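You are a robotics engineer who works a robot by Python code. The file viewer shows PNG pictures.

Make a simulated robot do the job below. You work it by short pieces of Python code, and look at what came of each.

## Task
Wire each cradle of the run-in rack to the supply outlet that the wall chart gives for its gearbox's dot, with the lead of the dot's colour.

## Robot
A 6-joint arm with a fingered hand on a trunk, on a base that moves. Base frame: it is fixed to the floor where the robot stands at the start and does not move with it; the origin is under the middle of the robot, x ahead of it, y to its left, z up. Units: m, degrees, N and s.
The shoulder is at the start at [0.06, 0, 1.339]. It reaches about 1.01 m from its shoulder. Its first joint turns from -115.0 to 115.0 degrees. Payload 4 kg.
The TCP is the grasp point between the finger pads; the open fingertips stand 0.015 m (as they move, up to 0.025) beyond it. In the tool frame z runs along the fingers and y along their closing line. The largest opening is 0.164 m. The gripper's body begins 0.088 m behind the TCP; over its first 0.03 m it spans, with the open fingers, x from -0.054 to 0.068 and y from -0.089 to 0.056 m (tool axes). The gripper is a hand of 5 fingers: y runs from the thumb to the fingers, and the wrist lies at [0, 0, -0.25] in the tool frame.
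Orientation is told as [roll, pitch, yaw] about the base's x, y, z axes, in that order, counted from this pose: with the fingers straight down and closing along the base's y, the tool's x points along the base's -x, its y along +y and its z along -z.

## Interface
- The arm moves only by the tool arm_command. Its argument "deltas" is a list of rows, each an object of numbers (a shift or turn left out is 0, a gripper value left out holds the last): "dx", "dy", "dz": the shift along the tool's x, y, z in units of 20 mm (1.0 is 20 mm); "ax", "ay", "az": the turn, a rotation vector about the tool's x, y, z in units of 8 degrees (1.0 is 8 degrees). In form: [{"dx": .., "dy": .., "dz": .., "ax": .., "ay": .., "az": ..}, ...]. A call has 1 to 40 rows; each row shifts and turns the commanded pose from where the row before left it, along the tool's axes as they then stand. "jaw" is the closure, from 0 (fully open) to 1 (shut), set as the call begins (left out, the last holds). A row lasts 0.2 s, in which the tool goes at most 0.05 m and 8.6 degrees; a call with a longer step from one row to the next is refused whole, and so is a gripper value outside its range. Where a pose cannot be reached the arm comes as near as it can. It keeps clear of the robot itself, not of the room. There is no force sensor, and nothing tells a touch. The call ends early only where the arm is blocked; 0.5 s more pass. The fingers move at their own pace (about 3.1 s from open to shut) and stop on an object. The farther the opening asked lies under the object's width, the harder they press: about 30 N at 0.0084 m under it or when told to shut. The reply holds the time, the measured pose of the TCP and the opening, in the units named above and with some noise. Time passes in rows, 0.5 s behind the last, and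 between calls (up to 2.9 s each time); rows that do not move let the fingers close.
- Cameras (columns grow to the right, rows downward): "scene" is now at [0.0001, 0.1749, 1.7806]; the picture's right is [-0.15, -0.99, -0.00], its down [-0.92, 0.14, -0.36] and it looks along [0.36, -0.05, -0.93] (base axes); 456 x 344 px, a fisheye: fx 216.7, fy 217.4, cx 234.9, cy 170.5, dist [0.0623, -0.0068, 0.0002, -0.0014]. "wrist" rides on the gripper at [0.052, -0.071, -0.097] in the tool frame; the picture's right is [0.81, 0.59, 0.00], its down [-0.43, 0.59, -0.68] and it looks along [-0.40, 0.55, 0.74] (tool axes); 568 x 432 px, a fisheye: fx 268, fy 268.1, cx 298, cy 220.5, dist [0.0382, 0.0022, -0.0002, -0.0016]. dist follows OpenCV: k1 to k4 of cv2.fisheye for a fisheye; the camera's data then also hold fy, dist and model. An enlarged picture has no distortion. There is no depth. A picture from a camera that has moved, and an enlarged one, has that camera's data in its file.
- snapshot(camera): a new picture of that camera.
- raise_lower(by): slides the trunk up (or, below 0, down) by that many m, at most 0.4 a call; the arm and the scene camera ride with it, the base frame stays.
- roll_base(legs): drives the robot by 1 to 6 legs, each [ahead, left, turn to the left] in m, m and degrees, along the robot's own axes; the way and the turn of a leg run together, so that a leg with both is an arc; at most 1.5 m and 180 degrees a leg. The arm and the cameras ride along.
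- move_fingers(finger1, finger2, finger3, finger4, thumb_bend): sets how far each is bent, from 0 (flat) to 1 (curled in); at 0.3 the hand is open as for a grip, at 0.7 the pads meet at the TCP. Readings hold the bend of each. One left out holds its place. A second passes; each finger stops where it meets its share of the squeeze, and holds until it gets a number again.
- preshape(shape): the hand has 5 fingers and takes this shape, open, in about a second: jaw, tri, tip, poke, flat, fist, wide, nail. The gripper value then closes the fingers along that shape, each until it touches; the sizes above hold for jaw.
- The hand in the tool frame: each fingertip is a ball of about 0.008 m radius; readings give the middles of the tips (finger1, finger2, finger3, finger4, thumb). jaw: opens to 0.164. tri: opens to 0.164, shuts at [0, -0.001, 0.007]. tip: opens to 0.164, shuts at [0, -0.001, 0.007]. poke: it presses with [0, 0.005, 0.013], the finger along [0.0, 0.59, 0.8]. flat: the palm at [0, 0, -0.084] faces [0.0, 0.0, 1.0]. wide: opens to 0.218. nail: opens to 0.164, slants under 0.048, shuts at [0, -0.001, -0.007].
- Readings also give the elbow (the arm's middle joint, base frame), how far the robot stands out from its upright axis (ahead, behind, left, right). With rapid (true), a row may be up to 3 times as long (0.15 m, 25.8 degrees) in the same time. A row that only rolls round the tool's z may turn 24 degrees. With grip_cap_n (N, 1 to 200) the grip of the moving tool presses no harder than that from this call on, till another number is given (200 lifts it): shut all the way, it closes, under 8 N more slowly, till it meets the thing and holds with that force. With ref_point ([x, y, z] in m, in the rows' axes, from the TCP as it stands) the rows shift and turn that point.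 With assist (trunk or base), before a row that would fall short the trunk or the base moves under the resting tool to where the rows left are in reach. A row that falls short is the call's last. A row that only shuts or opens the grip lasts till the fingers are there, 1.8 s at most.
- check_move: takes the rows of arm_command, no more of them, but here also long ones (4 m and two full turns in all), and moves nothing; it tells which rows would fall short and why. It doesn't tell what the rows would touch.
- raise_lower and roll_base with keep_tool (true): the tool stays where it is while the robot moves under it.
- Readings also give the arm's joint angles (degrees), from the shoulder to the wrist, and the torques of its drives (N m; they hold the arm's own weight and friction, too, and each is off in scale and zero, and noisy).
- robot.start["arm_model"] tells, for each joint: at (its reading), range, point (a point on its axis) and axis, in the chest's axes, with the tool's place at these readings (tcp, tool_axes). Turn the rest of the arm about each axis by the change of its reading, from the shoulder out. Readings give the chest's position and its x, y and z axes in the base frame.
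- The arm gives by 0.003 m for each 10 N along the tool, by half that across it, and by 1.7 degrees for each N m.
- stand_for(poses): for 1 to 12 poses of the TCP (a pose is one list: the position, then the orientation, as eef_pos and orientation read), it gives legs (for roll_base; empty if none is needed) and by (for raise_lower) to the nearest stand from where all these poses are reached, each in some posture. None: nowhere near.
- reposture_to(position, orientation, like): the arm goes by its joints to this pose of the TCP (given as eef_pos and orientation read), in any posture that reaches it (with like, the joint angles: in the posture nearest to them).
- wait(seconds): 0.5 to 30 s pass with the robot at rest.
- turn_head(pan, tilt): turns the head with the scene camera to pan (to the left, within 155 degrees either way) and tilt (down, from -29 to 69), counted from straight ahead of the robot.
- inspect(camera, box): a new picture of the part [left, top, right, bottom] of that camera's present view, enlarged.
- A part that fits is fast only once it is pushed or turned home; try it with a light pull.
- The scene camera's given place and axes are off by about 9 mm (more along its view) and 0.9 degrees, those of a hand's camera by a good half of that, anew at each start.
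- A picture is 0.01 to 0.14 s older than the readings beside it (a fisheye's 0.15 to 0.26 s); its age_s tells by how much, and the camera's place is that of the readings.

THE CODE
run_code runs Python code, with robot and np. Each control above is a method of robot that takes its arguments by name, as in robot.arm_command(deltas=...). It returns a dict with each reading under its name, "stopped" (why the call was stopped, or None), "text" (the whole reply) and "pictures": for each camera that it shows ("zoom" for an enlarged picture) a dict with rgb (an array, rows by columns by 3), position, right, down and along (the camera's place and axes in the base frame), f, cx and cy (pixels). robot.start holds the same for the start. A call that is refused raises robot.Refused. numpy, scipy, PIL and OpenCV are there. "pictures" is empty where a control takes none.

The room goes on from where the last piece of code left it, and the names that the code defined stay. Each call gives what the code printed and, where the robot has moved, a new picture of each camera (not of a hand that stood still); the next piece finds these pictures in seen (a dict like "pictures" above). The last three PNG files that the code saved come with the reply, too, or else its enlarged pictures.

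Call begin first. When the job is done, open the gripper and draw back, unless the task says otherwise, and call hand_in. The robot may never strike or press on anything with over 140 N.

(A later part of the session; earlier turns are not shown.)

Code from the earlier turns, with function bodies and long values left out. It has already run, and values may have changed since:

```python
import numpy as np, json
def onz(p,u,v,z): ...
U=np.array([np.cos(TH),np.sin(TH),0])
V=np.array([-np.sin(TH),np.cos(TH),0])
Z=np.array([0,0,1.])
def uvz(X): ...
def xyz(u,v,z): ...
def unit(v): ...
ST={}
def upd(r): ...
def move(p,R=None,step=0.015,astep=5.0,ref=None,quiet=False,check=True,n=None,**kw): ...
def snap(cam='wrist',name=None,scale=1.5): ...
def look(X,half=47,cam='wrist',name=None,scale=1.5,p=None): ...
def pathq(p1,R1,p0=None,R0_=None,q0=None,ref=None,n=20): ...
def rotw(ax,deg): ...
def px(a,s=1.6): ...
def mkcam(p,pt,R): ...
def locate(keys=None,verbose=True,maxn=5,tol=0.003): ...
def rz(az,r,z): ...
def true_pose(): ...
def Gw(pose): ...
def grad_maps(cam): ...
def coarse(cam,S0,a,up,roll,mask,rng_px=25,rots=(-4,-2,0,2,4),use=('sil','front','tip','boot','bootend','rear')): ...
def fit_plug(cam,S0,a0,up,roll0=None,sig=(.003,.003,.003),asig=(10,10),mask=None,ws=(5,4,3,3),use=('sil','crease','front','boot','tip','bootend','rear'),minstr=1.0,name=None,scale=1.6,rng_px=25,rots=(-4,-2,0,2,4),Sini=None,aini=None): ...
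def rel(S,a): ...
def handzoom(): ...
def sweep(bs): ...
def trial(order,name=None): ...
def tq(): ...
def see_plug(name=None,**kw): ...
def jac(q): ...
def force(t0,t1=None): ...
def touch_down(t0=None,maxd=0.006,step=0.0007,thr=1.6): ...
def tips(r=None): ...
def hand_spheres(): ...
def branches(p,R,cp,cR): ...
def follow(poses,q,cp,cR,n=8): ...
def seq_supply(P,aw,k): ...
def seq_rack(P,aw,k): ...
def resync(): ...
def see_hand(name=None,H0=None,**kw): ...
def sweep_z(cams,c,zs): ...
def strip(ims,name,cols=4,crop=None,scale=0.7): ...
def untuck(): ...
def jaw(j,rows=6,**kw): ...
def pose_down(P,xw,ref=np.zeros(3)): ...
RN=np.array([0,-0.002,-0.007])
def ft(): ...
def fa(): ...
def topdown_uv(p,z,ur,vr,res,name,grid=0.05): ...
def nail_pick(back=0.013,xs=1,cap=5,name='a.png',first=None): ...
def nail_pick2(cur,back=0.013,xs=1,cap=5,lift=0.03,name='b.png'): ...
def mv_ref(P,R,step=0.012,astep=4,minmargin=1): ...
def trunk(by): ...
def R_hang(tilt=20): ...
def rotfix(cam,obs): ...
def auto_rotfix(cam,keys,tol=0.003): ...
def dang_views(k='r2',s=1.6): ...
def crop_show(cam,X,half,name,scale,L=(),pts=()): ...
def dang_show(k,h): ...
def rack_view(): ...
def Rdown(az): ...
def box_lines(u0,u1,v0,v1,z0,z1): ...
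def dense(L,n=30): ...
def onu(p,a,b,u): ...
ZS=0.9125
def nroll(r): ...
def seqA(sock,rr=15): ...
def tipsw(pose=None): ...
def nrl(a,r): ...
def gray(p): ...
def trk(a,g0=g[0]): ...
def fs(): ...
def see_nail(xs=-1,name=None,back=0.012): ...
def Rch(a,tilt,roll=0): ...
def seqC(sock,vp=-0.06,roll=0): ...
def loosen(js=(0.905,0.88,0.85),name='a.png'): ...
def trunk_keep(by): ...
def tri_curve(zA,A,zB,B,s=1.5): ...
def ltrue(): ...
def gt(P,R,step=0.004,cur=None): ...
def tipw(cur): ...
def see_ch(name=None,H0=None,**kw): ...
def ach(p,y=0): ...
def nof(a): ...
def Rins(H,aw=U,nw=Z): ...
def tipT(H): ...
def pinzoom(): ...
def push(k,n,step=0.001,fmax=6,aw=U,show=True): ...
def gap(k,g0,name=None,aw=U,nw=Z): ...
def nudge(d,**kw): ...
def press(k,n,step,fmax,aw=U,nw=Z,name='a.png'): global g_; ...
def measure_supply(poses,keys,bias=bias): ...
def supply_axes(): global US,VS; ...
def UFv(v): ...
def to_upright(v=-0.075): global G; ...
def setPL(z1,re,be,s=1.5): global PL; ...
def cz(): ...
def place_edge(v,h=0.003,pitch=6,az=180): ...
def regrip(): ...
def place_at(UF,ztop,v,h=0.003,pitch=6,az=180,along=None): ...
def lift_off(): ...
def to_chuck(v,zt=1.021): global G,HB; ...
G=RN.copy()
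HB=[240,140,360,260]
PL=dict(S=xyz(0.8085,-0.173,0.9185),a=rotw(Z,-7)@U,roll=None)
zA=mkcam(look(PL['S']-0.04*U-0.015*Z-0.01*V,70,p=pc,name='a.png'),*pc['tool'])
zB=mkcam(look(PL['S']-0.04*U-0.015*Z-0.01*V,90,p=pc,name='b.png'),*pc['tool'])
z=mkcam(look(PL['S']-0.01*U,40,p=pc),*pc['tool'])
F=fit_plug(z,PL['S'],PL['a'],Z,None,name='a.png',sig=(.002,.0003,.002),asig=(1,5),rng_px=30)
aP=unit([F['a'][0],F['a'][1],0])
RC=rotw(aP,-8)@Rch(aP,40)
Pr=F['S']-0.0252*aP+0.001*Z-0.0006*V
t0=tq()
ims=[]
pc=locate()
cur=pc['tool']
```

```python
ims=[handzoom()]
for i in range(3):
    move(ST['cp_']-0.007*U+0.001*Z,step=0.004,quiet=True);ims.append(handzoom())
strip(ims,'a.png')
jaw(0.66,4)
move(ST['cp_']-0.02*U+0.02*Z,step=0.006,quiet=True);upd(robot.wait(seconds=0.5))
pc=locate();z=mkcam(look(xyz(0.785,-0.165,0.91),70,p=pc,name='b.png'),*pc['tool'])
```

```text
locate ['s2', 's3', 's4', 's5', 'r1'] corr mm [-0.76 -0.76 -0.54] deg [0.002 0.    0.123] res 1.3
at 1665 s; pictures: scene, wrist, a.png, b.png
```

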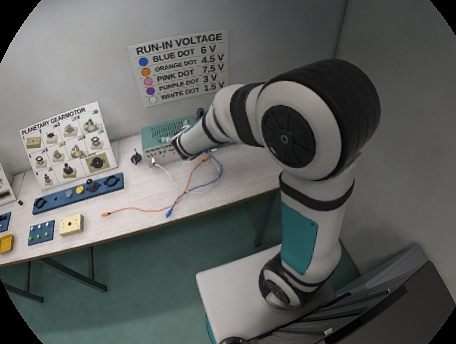

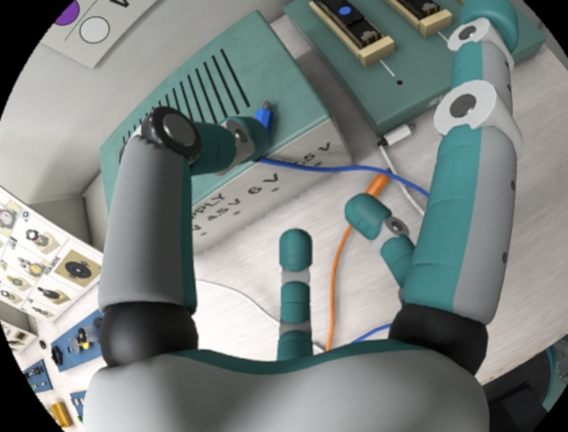

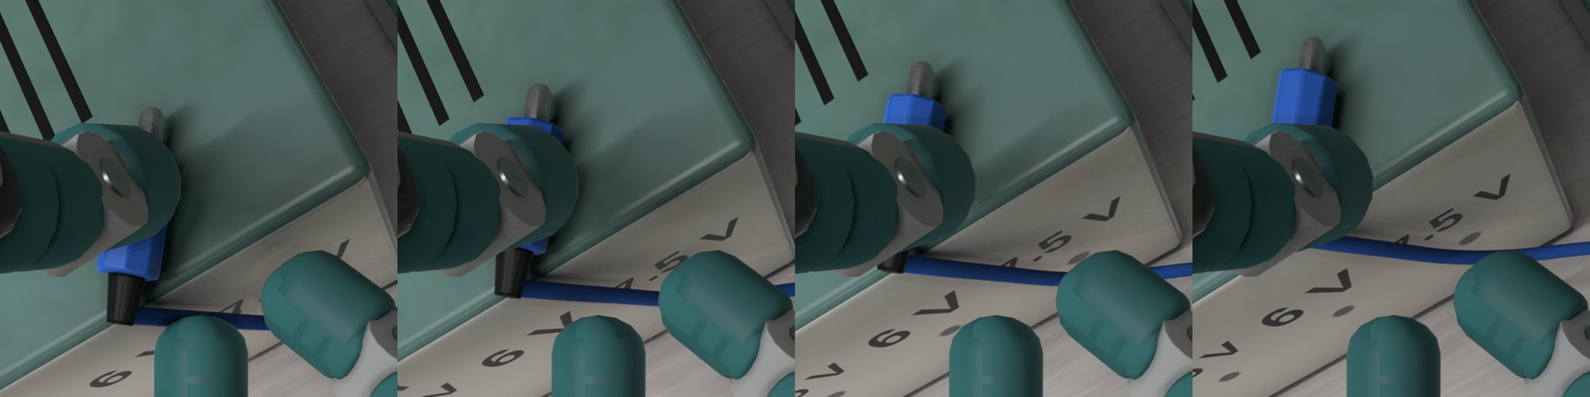

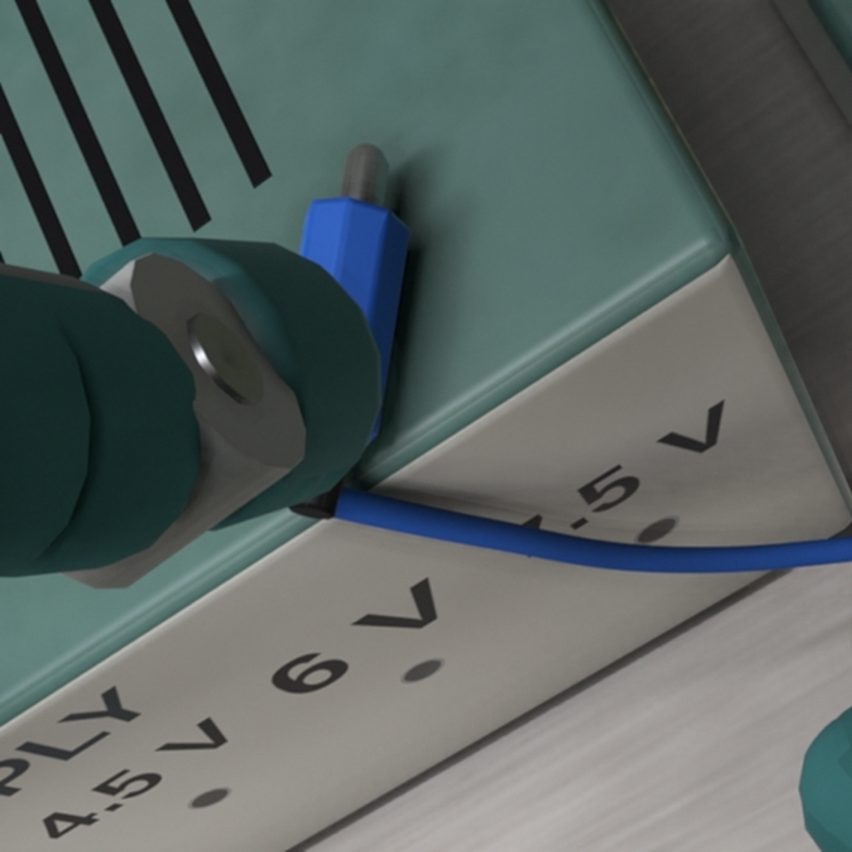

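```python
Sx=onz(z,*px((358,212),1.5),0.9185);Bx=onz(z,*px((315,505),1.5),0.9185);print(uvz(Sx),uvz(Bx),uvz(unit(Sx-Bx)))
PL=dict(S=Sx,a=unit(Sx-Bx),roll=None);ZP=0.9185
def to_nail(v=-0.13):
    global G,HB
    to_upright(v)
    upd(robot.preshape(shape='nail'));jaw(0.85,14,grip_cap_n=200);G=RN.copy();HB=[240,140,360,260]
to_nail()
cur=nail_pick(back=0.012,xs=-1)
```

```text
[ 0.8146 -0.1717  0.9185] [ 0.7846 -0.151   0.9185] [ 0.8218 -0.5698  0.    ]
G [ 0.7201 -0.1285  0.9996] err mm [ 0.1  1.5 -0.3] deg [-0.12  0.26  0.3 ] q [ -21.8   -0.9    0.   125.   -49.3   19.7 -117.3]
trunk 1.17 [array([ 0.7,  0.4, -2.2]), array([-0.1,  0.3,  0.3])] [ -21.8   16.3    0.   130.4 -122.2   17.5  -41.4] [ 0.3012 -0.223   1.4999]
G [ 0.7196 -0.1299  1.0007] err mm [-0.4  0.1  0.7] deg [ 0.28 -0.42 -0.1 ] q [-14.9  29.3   0.   95.7   0.2  54.4 -75.4]
G [ 0.8043 -0.1639  0.9548] err mm [-0.4  1.   1.3] deg [-0.09 -0.56  0.14] q [-10.2  45.4   0.   78.2   0.1  55.9 -45.6]
plug [ 0.8139 -0.1705  0.9185] [ 0.8144 -0.5803 -0.0093] score 43.7 55 [-1.75  1.15 -0.12] [-0.5  0.7]
at 1684 s; pictures: scene, wrist, a.png
```

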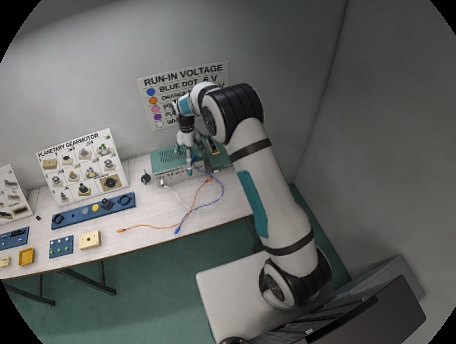

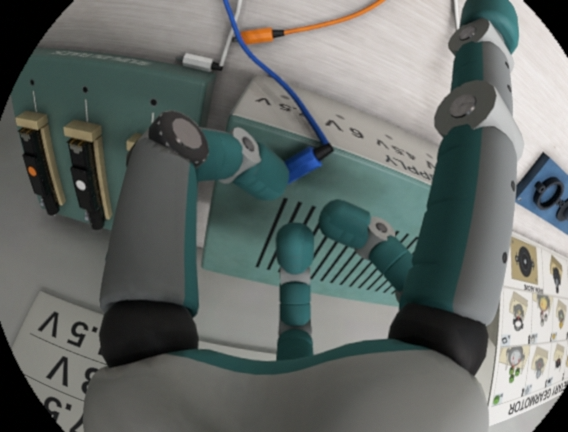

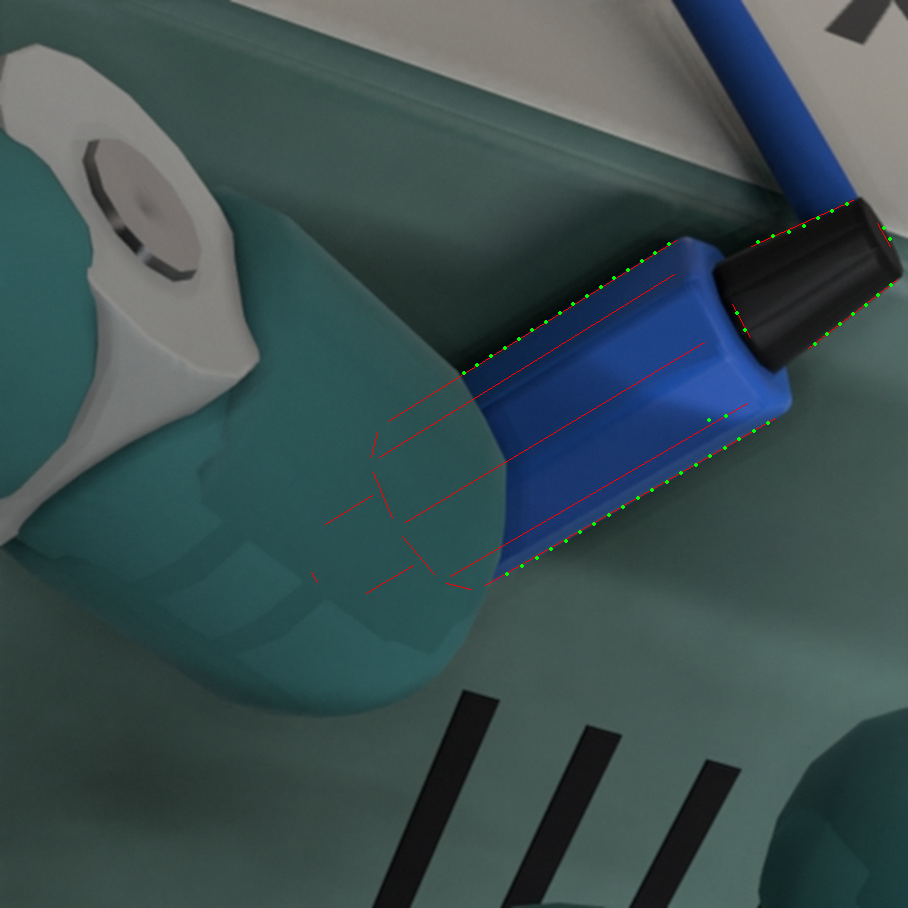

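```python
nail_pick2(cur,back=0.012,xs=-1,lift=0.018)
mv_ref(xyz(0.797,-0.15,0.937),Rdown(180),step=0.008)
upd(robot.wait(seconds=0.5))
ps=[snap()]
mv_ref(xyz(0.745,-0.15,0.93),Rdown(180),step=0.008)
upd(robot.wait(seconds=0.5))
ps.append(snap())
mv_ref(xyz(0.797,-0.15,0.937),Rdown(180),step=0.008)
upd(robot.wait(seconds=0.5))
ps.append(snap())
strip(ps,'a.png',cols=3,scale=1)
```

```text
plug [ 0.8145 -0.1708  0.9185] [ 0.8116 -0.5842 -0.001 ] score 42.0 83 [0.31 0.66 0.28] [-0.1  0.3]
G [ 0.8057 -0.1645  0.9225] err mm [ 0.5 -0.5  1.4] deg [0.28 0.03 0.05] q [-10.2  48.6   0.   77.7   0.3  53.8 -44.8]
1.0 cmd z 0.9201 [ 0.8046 -0.1638  0.9232] [ 0.3  0.3 -0. ] [ 0.34 -0.01  0.09]
2.0 cmd z 0.9191 [ 0.8043 -0.164   0.921 ] [0.  0.  0.4] [0.11 0.01 0.  ]
3.0 cmd z 0.9181 [ 0.8054 -0.1644  0.9205] [-0.2  0.5  2. ] [ 1.84 -0.07 -0.02]
0.0137 [[8.4, 11.3, -7.8], [-7.9, 11.3, -7.9], [0.3, -13.9, -7.8]] [ 0.3 -0.1  0.9]
G [ 0.8067 -0.1642  0.937 ] err mm [ 1.5 -0.1  0.9] deg [0.28 0.03 0.05] q [-10.1  47.4   0.   77.4   0.3  55.2 -44.8]
0.0127 [[7.3, 10.4, -8.2], [-8.5, 11.0, -7.9], [0.3, -13.9, -7.8]]
G [ 0.7971 -0.1485  0.9389] err mm [0.1 1.5 1.9] deg [ 0.06 -0.44  0.2 ] q [-11.7  45.9   0.   79.9   0.2  53.7 -79. ]
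G [ 0.7453 -0.1492  0.9317] err mm [0.4 0.8 1.7] deg [ 0.15 -0.48  0.1 ] q [-12.7  39.5   0.   92.6   0.2  47.4 -78. ]
G [ 0.797  -0.1496  0.9382] err mm [-0.   0.4  1.2] deg [ 0.12 -0.26  0.  ] q [-11.7  46.    0.   79.7   0.3  53.8 -78.9]
at 1700 s; pictures: scene, wrist, b.png, a.png
```

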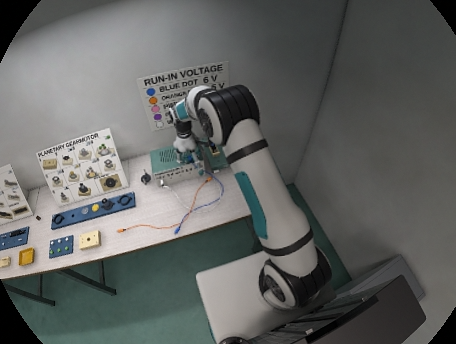

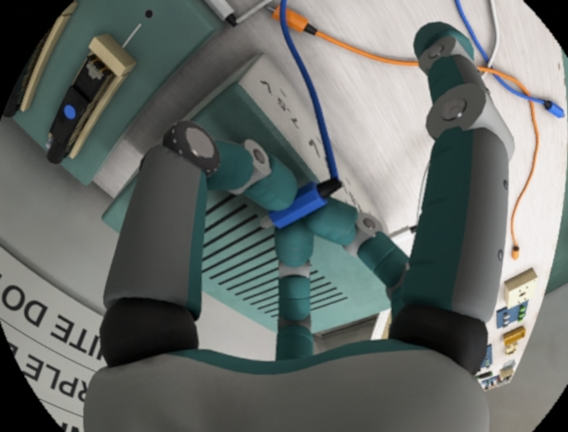

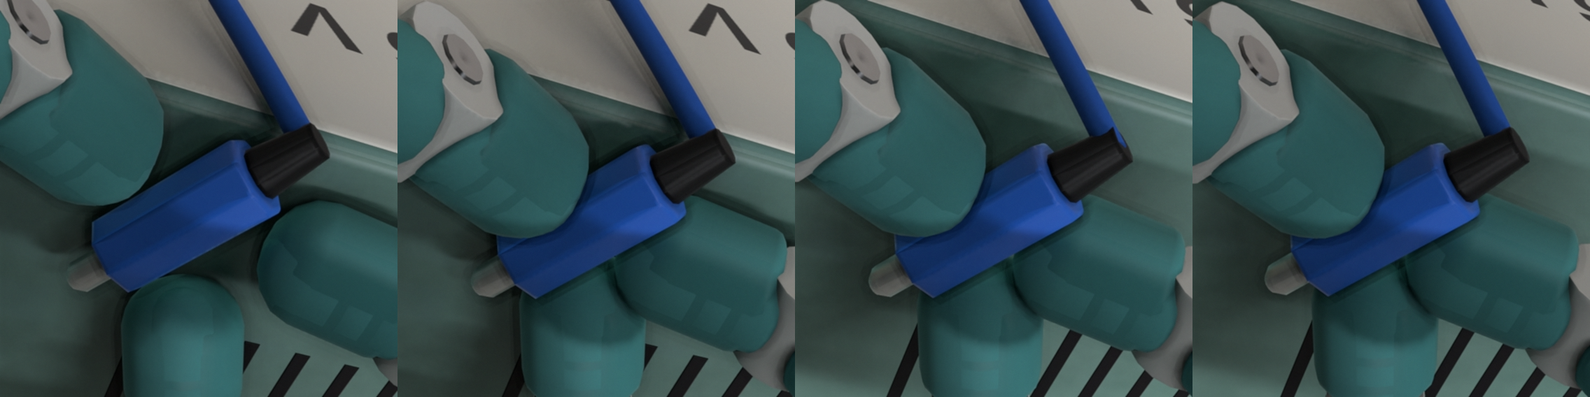

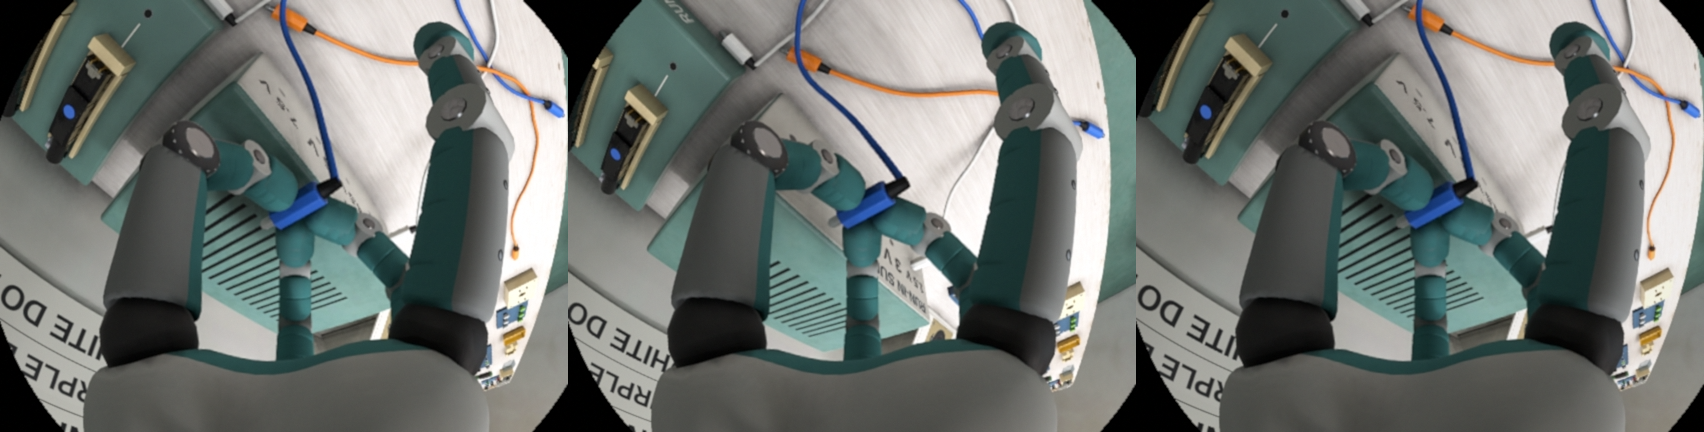

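```python
t0=place_at(UFv(-0.152),ZS,-0.152,h=0.003)
loosen(js=(0.91,0.897,0.885,0.87))
```

```text
G [ 0.7966 -0.1515  0.9389] err mm [-1.3  0.5  2.5] deg [ 0.25 -0.19  0.23] q [-11.9  42.7   0.   86.   -1.2  45.2 -77.8]
in nail S [-10.   -2.3  -6.8] a [-1.     0.01   0.029] score 31.4 61
[ 0.8008 -0.1515  0.926 ] [ 0.1  0.1 -0.2]
[ 0.7988 -0.1516  0.922 ] [0.5 0.4 0.9] [[89, -29, 4], [8, 10, -8], [-9, 10, -8], [-91, -30, 5], [0, -15, -8]]
0.02
at 1714 s; pictures: scene, wrist, a.png
```

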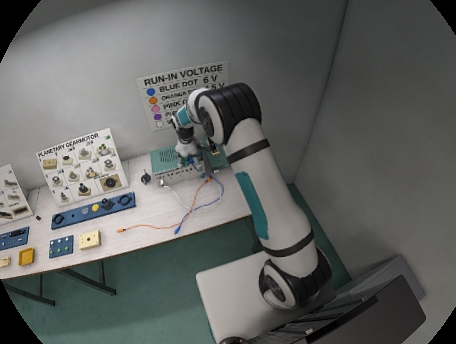

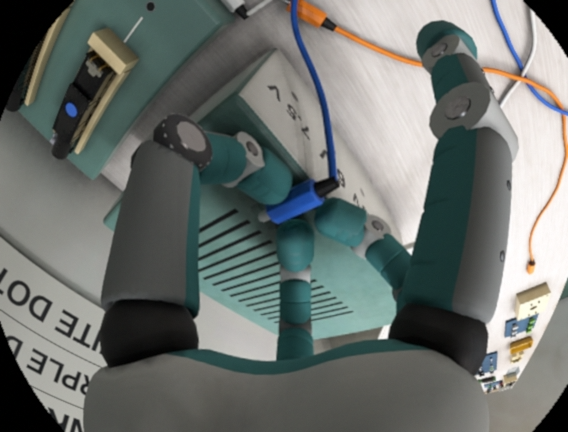

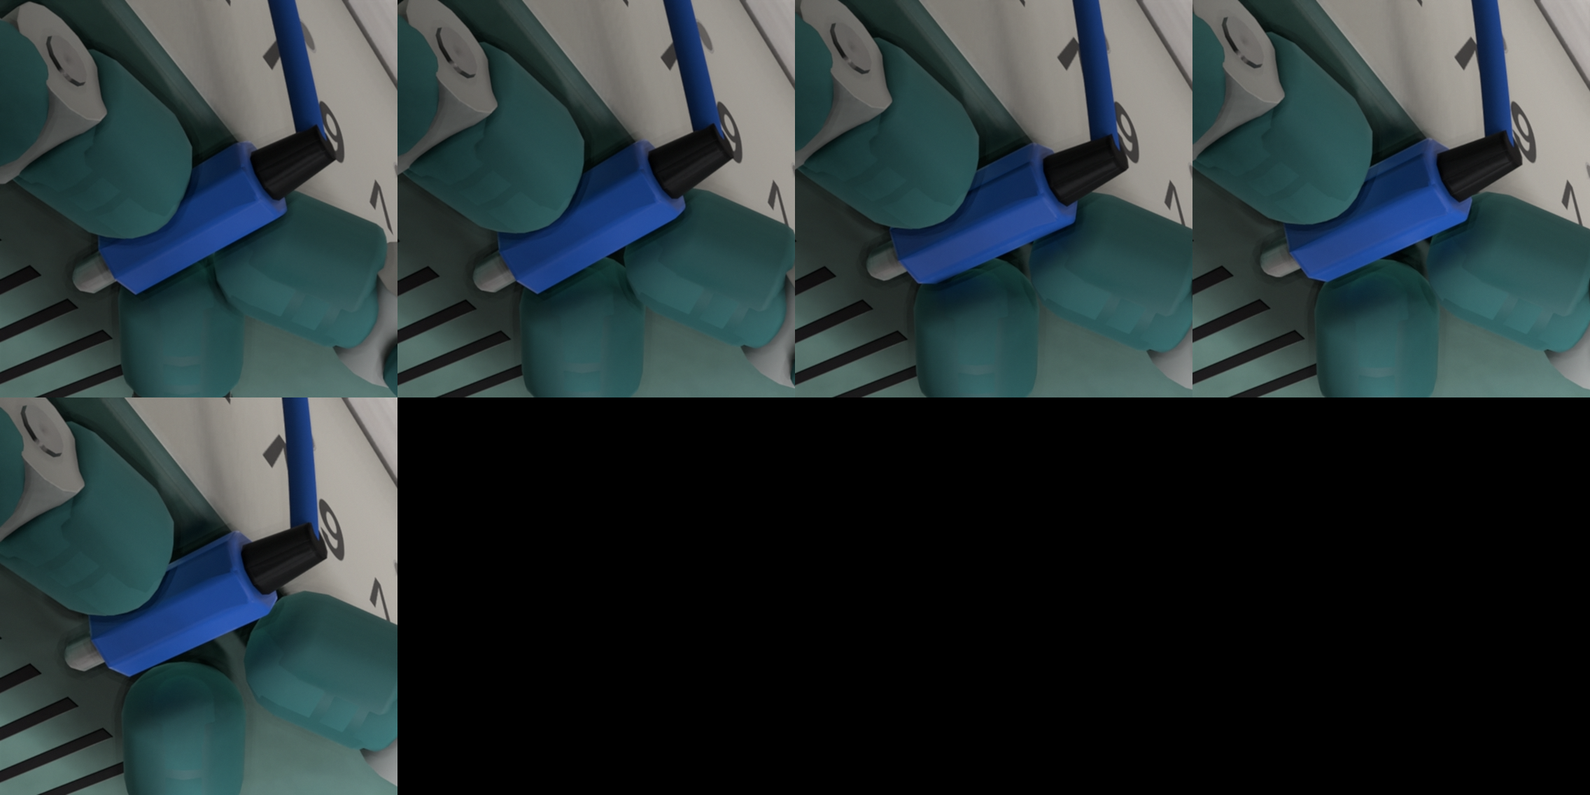

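```python
ims=[]
for j in (0.855,0.84):
    jaw(j,4);upd(robot.wait(seconds=1));ims.append(handzoom())
strip(ims,'a.png')
```

```text
at 1718 s; pictures: scene, wrist, a.png
```

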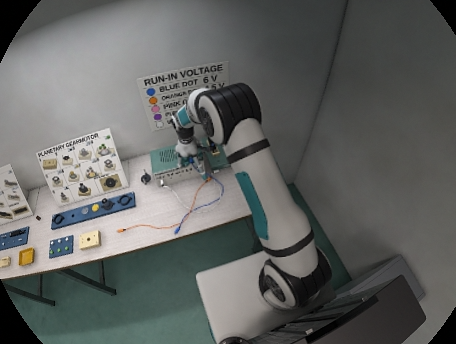

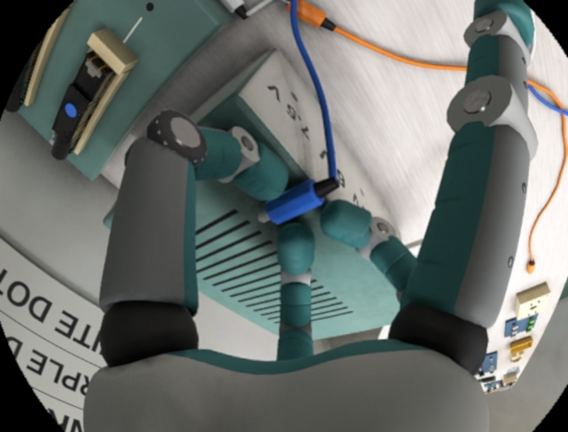

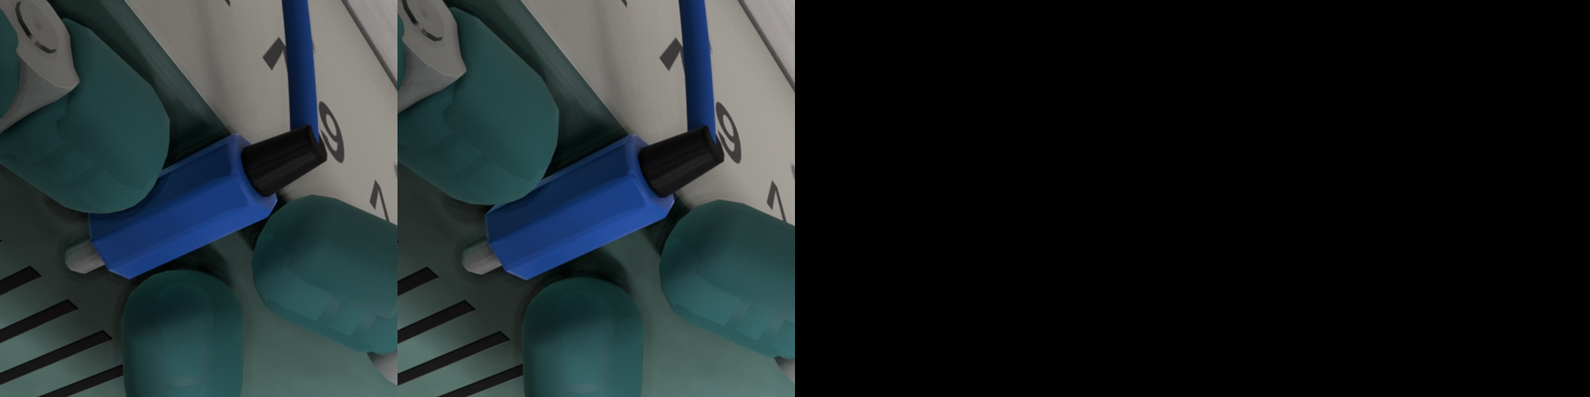

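```python
lift_off()
PL=dict(S=xyz(0.809,-0.154,0.9185),a=rotw(Z,-2)@U,roll=None)
cur=see_plug()
def chuck_views(vA,vB):
    global zA,zB,F
    to_chuck(vA)
    upd(robot.wait(seconds=0.6))
    pc=locate(); zA=mkcam(look(PL['S']-0.04*U-0.015*Z-0.01*V,70,p=pc,name='a.png'),*pc['tool'])
    mv_ref(xyz(0.735,vB,0.96),Rch(U,40),step=0.01)
    upd(robot.wait(seconds=0.6))
    pc=locate(); zB=mkcam(look(PL['S']-0.04*U-0.015*Z-0.01*V,90,p=pc,name='b.png'),*pc['tool'])
    z=mkcam(look(PL['S']-0.01*U,40,p=pc),*pc['tool'])
    F=fit_plug(z,PL['S'],PL['a'],Z,None,name='c.png',sig=(.002,.0003,.002),asig=(1,5),rng_px=30)
    print(uvz(F['S']),uvz(F['a']),'rear',uvz(F['S']-0.0259*F['a']),'bootend',uvz(F['S']-0.0358*F['a']),F['score'],F['n'])
chuck_views(-0.095,-0.156)
```

```text
plug [ 0.8104 -0.153   0.9185] [ 1.     -0.0008 -0.0053] score 51.3 70 [ 1.11  0.38 -0.84] [-0.3 -2. ]
G [ 0.7197 -0.0931  1.0006] err mm [-0.3  2.   0.6] deg [ 0.05 -0.44  0.  ] q [-18.7  31.8   0.   93.9   0.1  53.6 -71.7]
G [ 0.7194 -0.0935  1.0018] err mm [-0.6  1.5  1.8] deg [ 0.28 -0.1   0.2 ] q [ -26.4   17.4    0.   128.4 -113.7   19.4  -46. ]
trunk 1.024 [array([-0.9, -0.3,  2.8]), array([ 0.3, -0.4,  0.2])] [ -26.3    0.9    0.   122.9  -52.9   22.3 -110.3] [ 0.2168 -0.2545  1.3748]
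locate ['s2', 's3', 's4', 's5', 'r1'] corr mm [ 0.14 -0.94 -0.36] deg [0.015 0.002 0.022] res 0.7
G [ 0.7346 -0.1565  0.9587] err mm [-0.4 -0.5 -1.3] deg [0. 0. 0.] q [-18.1   3.5   0.  129.9 -98.5  13.6 -69.6]
locate ['s2', 's3', 's4', 's5', 'r1'] corr mm [-0.02 -0.66 -0.39] deg [ 0.016 -0.004  0.047] res 1.3
[ 0.8103 -0.1538  0.9185] [ 1.     -0.0042  0.0058] rear [ 0.7844 -0.1537  0.9184] bootend [ 0.7745 -0.1536  0.9183] 52.0 95
at 1740 s; pictures: scene, wrist, a.png, b.png, c.png
```

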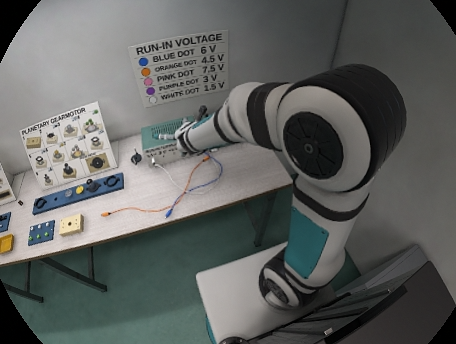

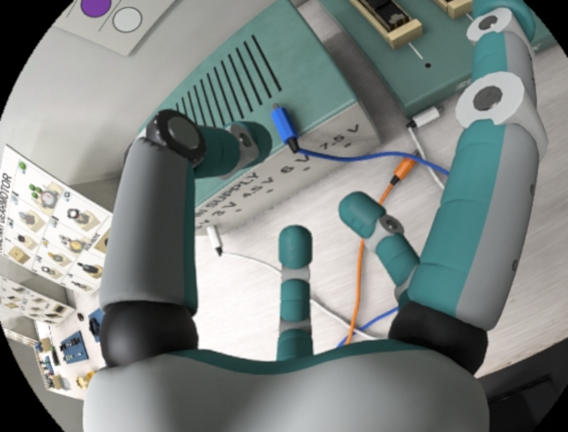

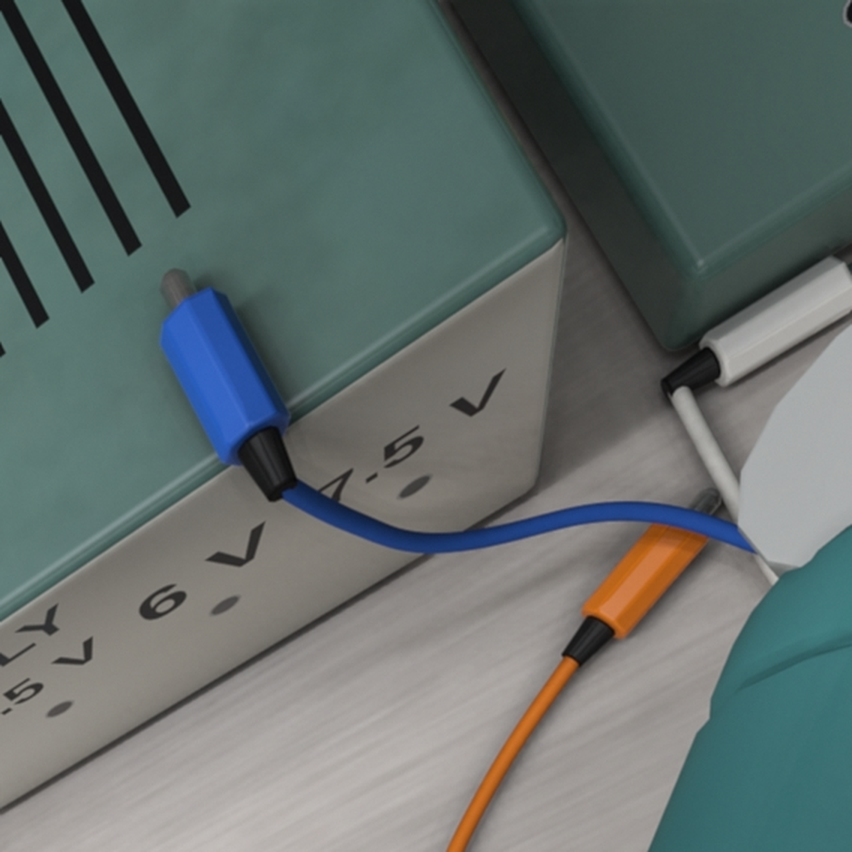

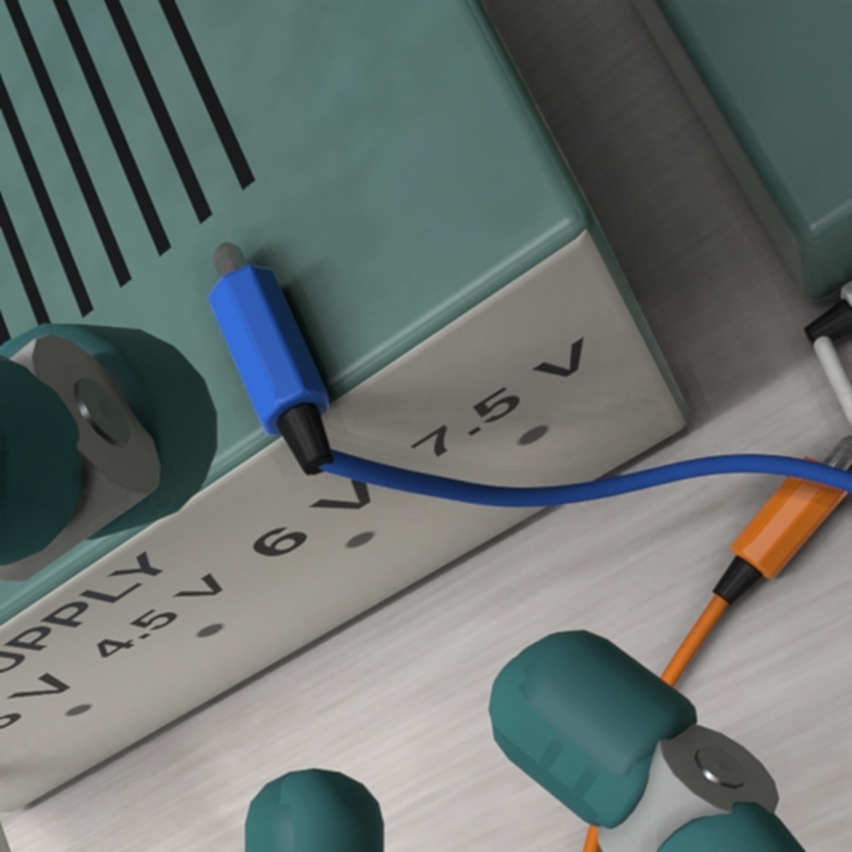

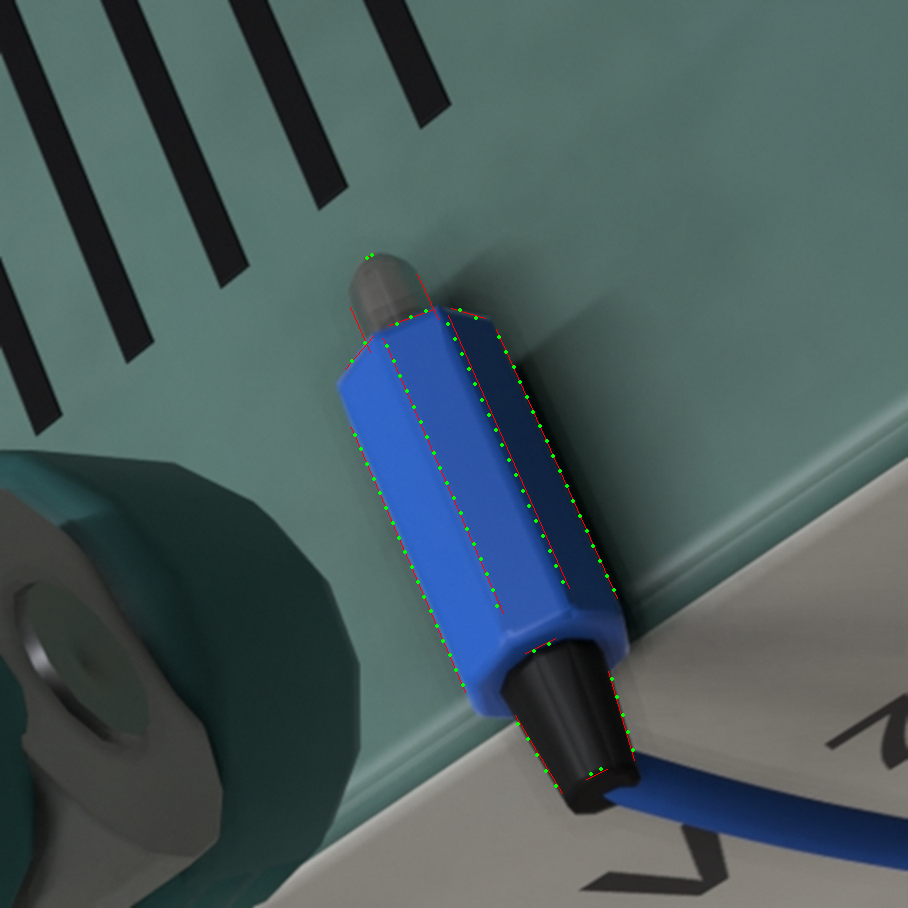

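```python
cord=tri_curve(zA,[(290,490),(310,503),(340,520),(380,537),(430,545)],zB,[(322,461),(370,475),(430,489),(490,497),(550,496),(610,485),(680,469),(750,463),(800,469),(850,482)])
aP=unit([F['a'][0],F['a'][1],0]);RC=rotw(aP,-12)@Rch(aP,40)
Pr=F['S']-0.0257*aP;Pr[2]=0.9188;Pr=Pr-0.0005*V
print(uvz(Pr),pathq(Pr-RC@G,RC,ref=G))
jaw(0.66,4,grip_cap_n=200)
mv_ref(Pr-0.04*aP+0.02*Z,RC,step=0.008)
cur=gt(Pr-0.025*aP+0.001*Z,RC,step=0.006); print(tipw(cur),ST['q'])
ims=[handzoom()]
t0=tq()
cur=gt(Pr-0.007*aP+0.0005*Z,RC,step=0.004,cur=cur); print(tipw(cur),force(t0).round(1))
ims.append(handzoom())
cur=gt(Pr,RC,step=0.002,cur=cur); print(tipw(cur),force(t0).round(1))
if np.linalg.norm(Gw(cur)-Pr)>0.0006: cur=gt(Pr,RC,step=0.002,cur=cur)
ims.append(handzoom())
print([(uvz(cur[0]+cur[1]@np.array(f))*1000).round(1) for f in ST['r']['fingertips']])
jaw(0.80,4);ims.append(handzoom());print(tipw(cur))
strip(ims,'a.png')
```

```text
(290, 490) [331. 464.] [ 774.5 -154.9  916. ] 0.02
(310, 503) [362. 473.] [ 773.6 -157.1  908.4] 0.01
(340, 520) [409. 484.] [ 772.4 -160.8  896.2] 0.01
(380, 537) [470. 494.] [ 771.3 -166.7  879. ] 0.0
(430, 545) [539. 496.] [ 770.5 -175.7  860.2] 0.02
[ 0.7846 -0.1542  0.9188] {'q': array([ -20.5689,   16.2964,    0.    ,  121.1584, -100.1694,   23.4543,  -74.1959]), 'margin': np.float64(17.272355004268093), 'j6': np.float64(13.954664450749185), 'jump': np.float64(0.6549005179000793)}
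G [ 0.7451 -0.1531  0.9386] err mm [ 0.6  0.9 -0.2] deg [-0.12  0.25 -0.  ] q [-22.8   9.4   0.  126.8 -95.1  24.9 -78.1]
ring [ 759.5 -154.5  919.2] want [ 759.6 -154.1  919.8]
[[740.7, -179.5, 903.0], [740.5, -139.2, 892.9], [782.0, -148.7, 946.8]] [ -22.2   13.6    0.   125.1 -101.4   25.1  -71.8]
ring [ 778.2 -154.   920. ] want [ 777.6 -154.1  919.3]
[[759.2, -178.9, 903.9], [759.0, -138.6, 893.8], [800.9, -148.2, 947.4]] [ 1.  -0.5 -1. ]
ring [ 783.5 -154.7  919.3] want [ 784.6 -154.2  918.8]
[[764.5, -179.5, 903.0], [764.3, -139.1, 893.3], [806.1, -149.2, 946.8]] [ 2.6 -0.6 -2. ]
ring [ 784.5 -155.   917.6] want [ 784.6 -154.2  918.8]
[array([ 794.3, -256.9,  980.1]), array([ 765.9, -180.1,  901.2]), array([ 765.4, -139.7,  891.3]), array([795.2, -40.8, 929.9]), array([ 807. , -149.2,  945.2])]
[[771.3, -171.4, 905.0], [771.5, -144.6, 901.8], [800.6, -150.9, 935.8]]
at 1750 s; pictures: scene, wrist, a.png
```

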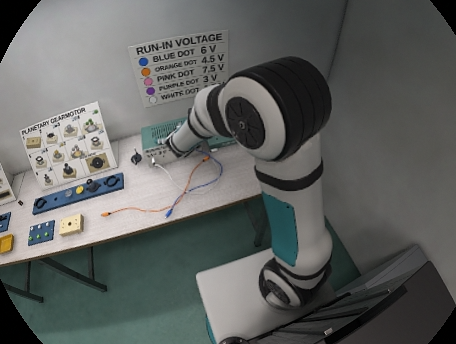

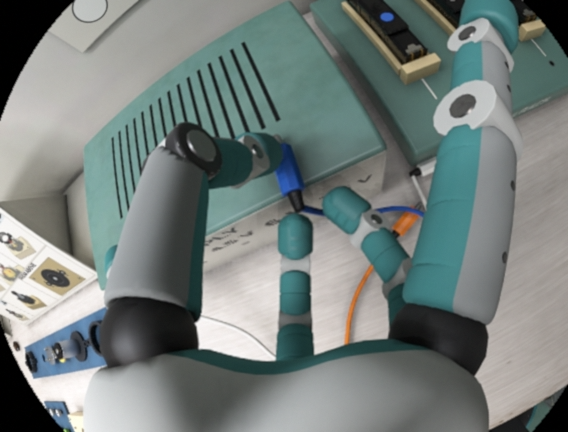

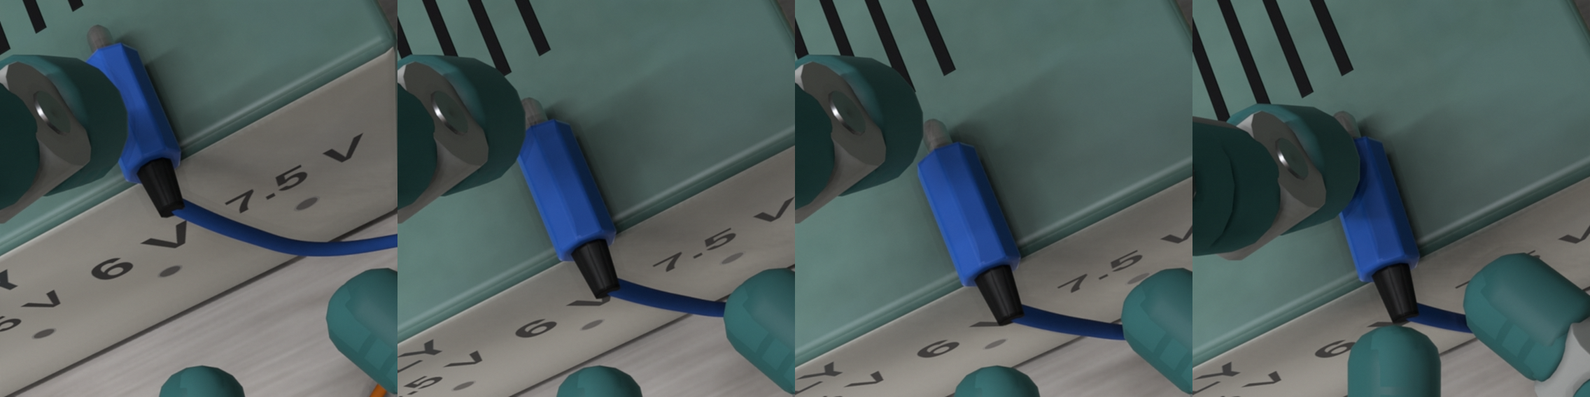

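```python
nudge(0.0011*Z+0.0002*V);upd(robot.wait(seconds=0.5))
pc=locate();cur=pc['tool'];print(uvz(Gw(cur)),tipw(cur),force(t0).round(1))
z=mkcam(handzoom(),*cur)
F2=fit_plug(z,F['S'],F['a'],Z,F['roll'],name='a.png',sig=(.002,.0002,.002),asig=(1,3),rng_px=20)
print('plug rear rel ring',(uvz(F2['S']-0.0259*F2['a']-Gw(cur))*1000).round(1),uvz(F2['a']))
```

```text
locate [] corr mm [0. 0. 0.] deg [0. 0. 0.] res None
[ 0.786  -0.1522  0.919 ] [[772.7, -168.6, 906.5], [772.0, -141.8, 902.0], [802.0, -148.1, 937.1]] [ 1.9 -0.5 -1.5]
plug rear rel ring [-0.6 -0.3 -0.4] [ 0.9965 -0.0831 -0.0015]
at 1751 s; pictures: scene, wrist, a.png
```

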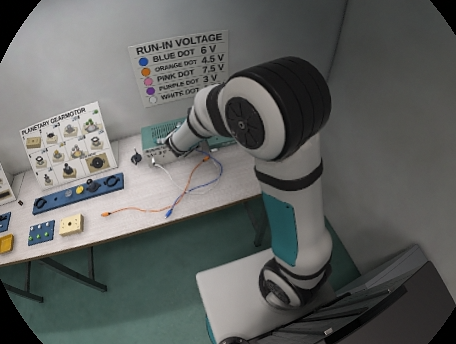

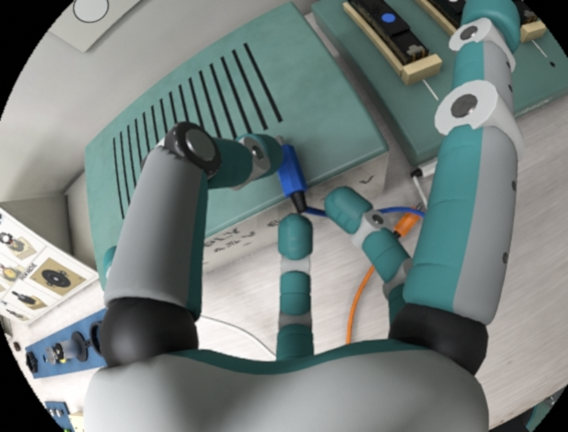

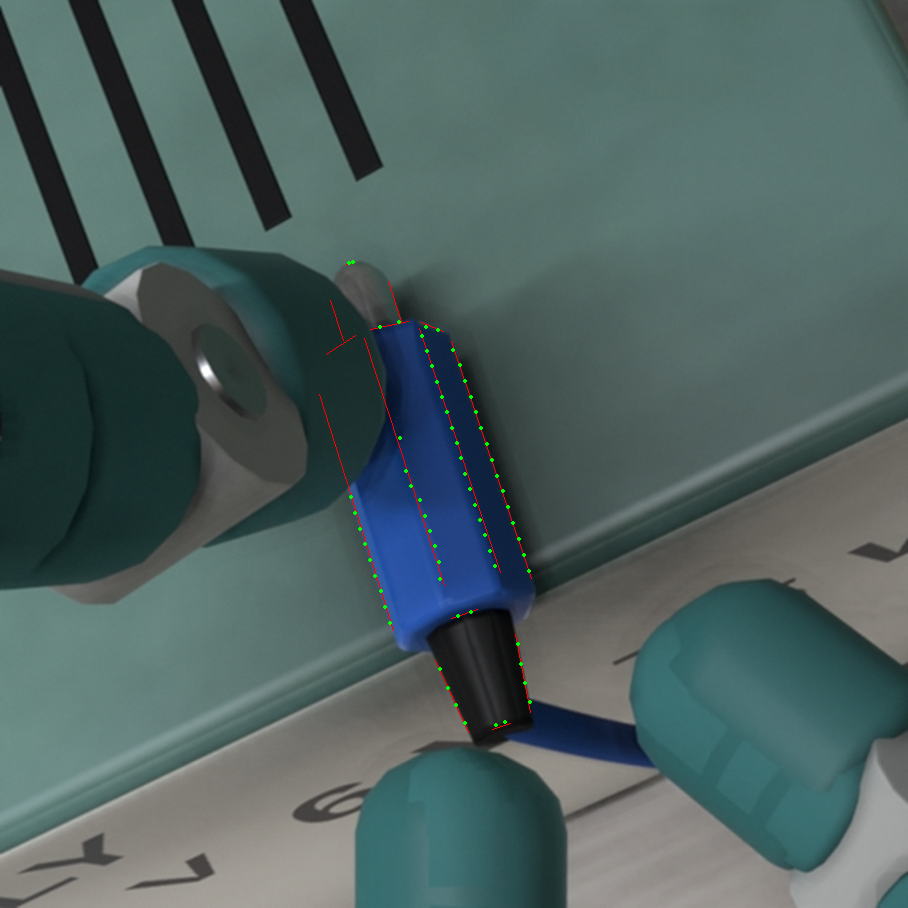

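```python
t0=tq();ims=[handzoom()]
jaw(1.0,3,grip_cap_n=4);ims.append(handzoom());print(ST['r']['opening'],ft(),force(t0).round(1))
upd(robot.wait(seconds=1.0));ims.append(handzoom());print(ST['r']['opening'],ft(),force(t0).round(1))
strip(ims,'a.png')
```

```text
0.0122 [[8.5, 11.2, 7.0], [-7.6, 11.2, 6.7], [0.2, -14.6, 5.7]] [-3.2  0.3  0.2]
0.0122 [[8.5, 11.2, 7.0], [-7.6, 11.2, 6.7], [0.2, -14.6, 5.7]] [-2.4  0.3 -0.1]
at 1754 s; pictures: scene, wrist, a.png
```

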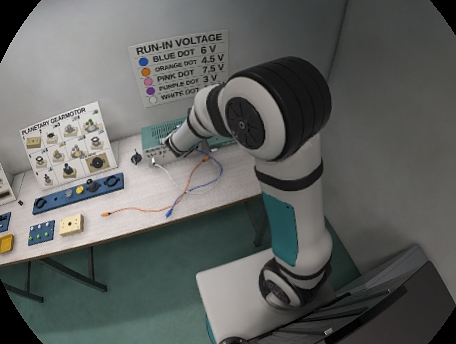

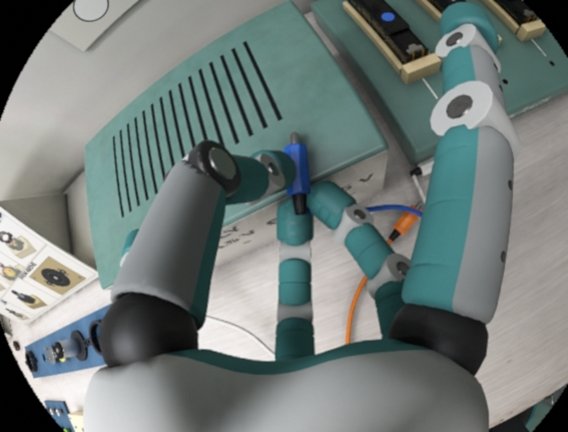

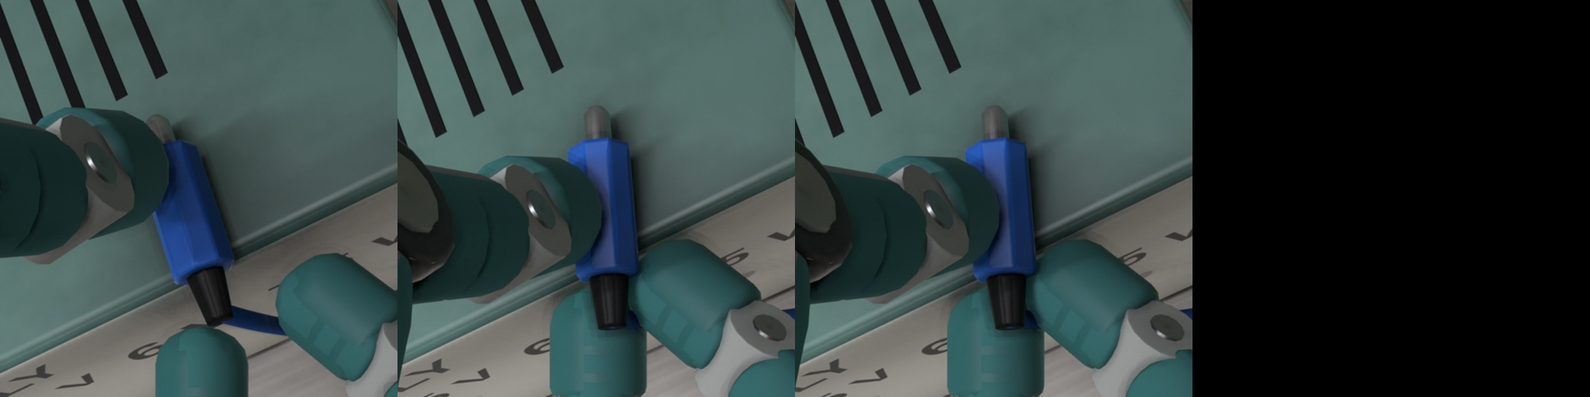

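```python
cur=true_pose();z=mkcam(handzoom(),*cur)
Sx=onz(z,*px((600-397,143),0.7),0.9185);Bx=onz(z,*px((613-397,325),0.7),0.9185);print(uvz(Sx),uvz(unit(Sx-Bx)))
F2=fit_plug(z,Sx,unit(Sx-Bx),Z,None,name='a.png',sig=(.002,.0004,.002),asig=(3,4),rng_px=20)
print('plug rear rel ring',(uvz(F2['S']-0.0259*F2['a']-Gw(cur))*1000).round(1),uvz(F2['a']),F2['score'])
St=cur[1].T@(F2['S']-cur[0]);at=cur[1].T@F2['a'];print(St*1000,at)
for i in (1,2,4):
    f=np.array(ST['r']['fingertips'][i]);d=f-St;print(i,'along',(d@at*1000).round(1),'perp',(np.linalg.norm(d-(d@at)*at)*1000).round(1),(uvz(cur[1]@(d-(d@at)*at))*1000).round(1))
```

```text
[ 0.8089 -0.1632  0.9185] [ 0.9466 -0.3224  0.    ]
plug rear rel ring [-1.6 -1.2 -0.4] [ 0.9482 -0.3176 -0.012 ] 30.3
[  9.1075 -12.7032  26.3385] [ 0.3094 -0.5479  0.7773]
1 along -28.3 perp 12.0 [-3.3 -9.7 -6.3]
2 along -33.5 perp 10.6 [ 1.4  4.5 -9.5]
4 along -17.8 perp 13.9 [ 2.2  6.1 12.3]
at 1754 s; pictures: a.png
```

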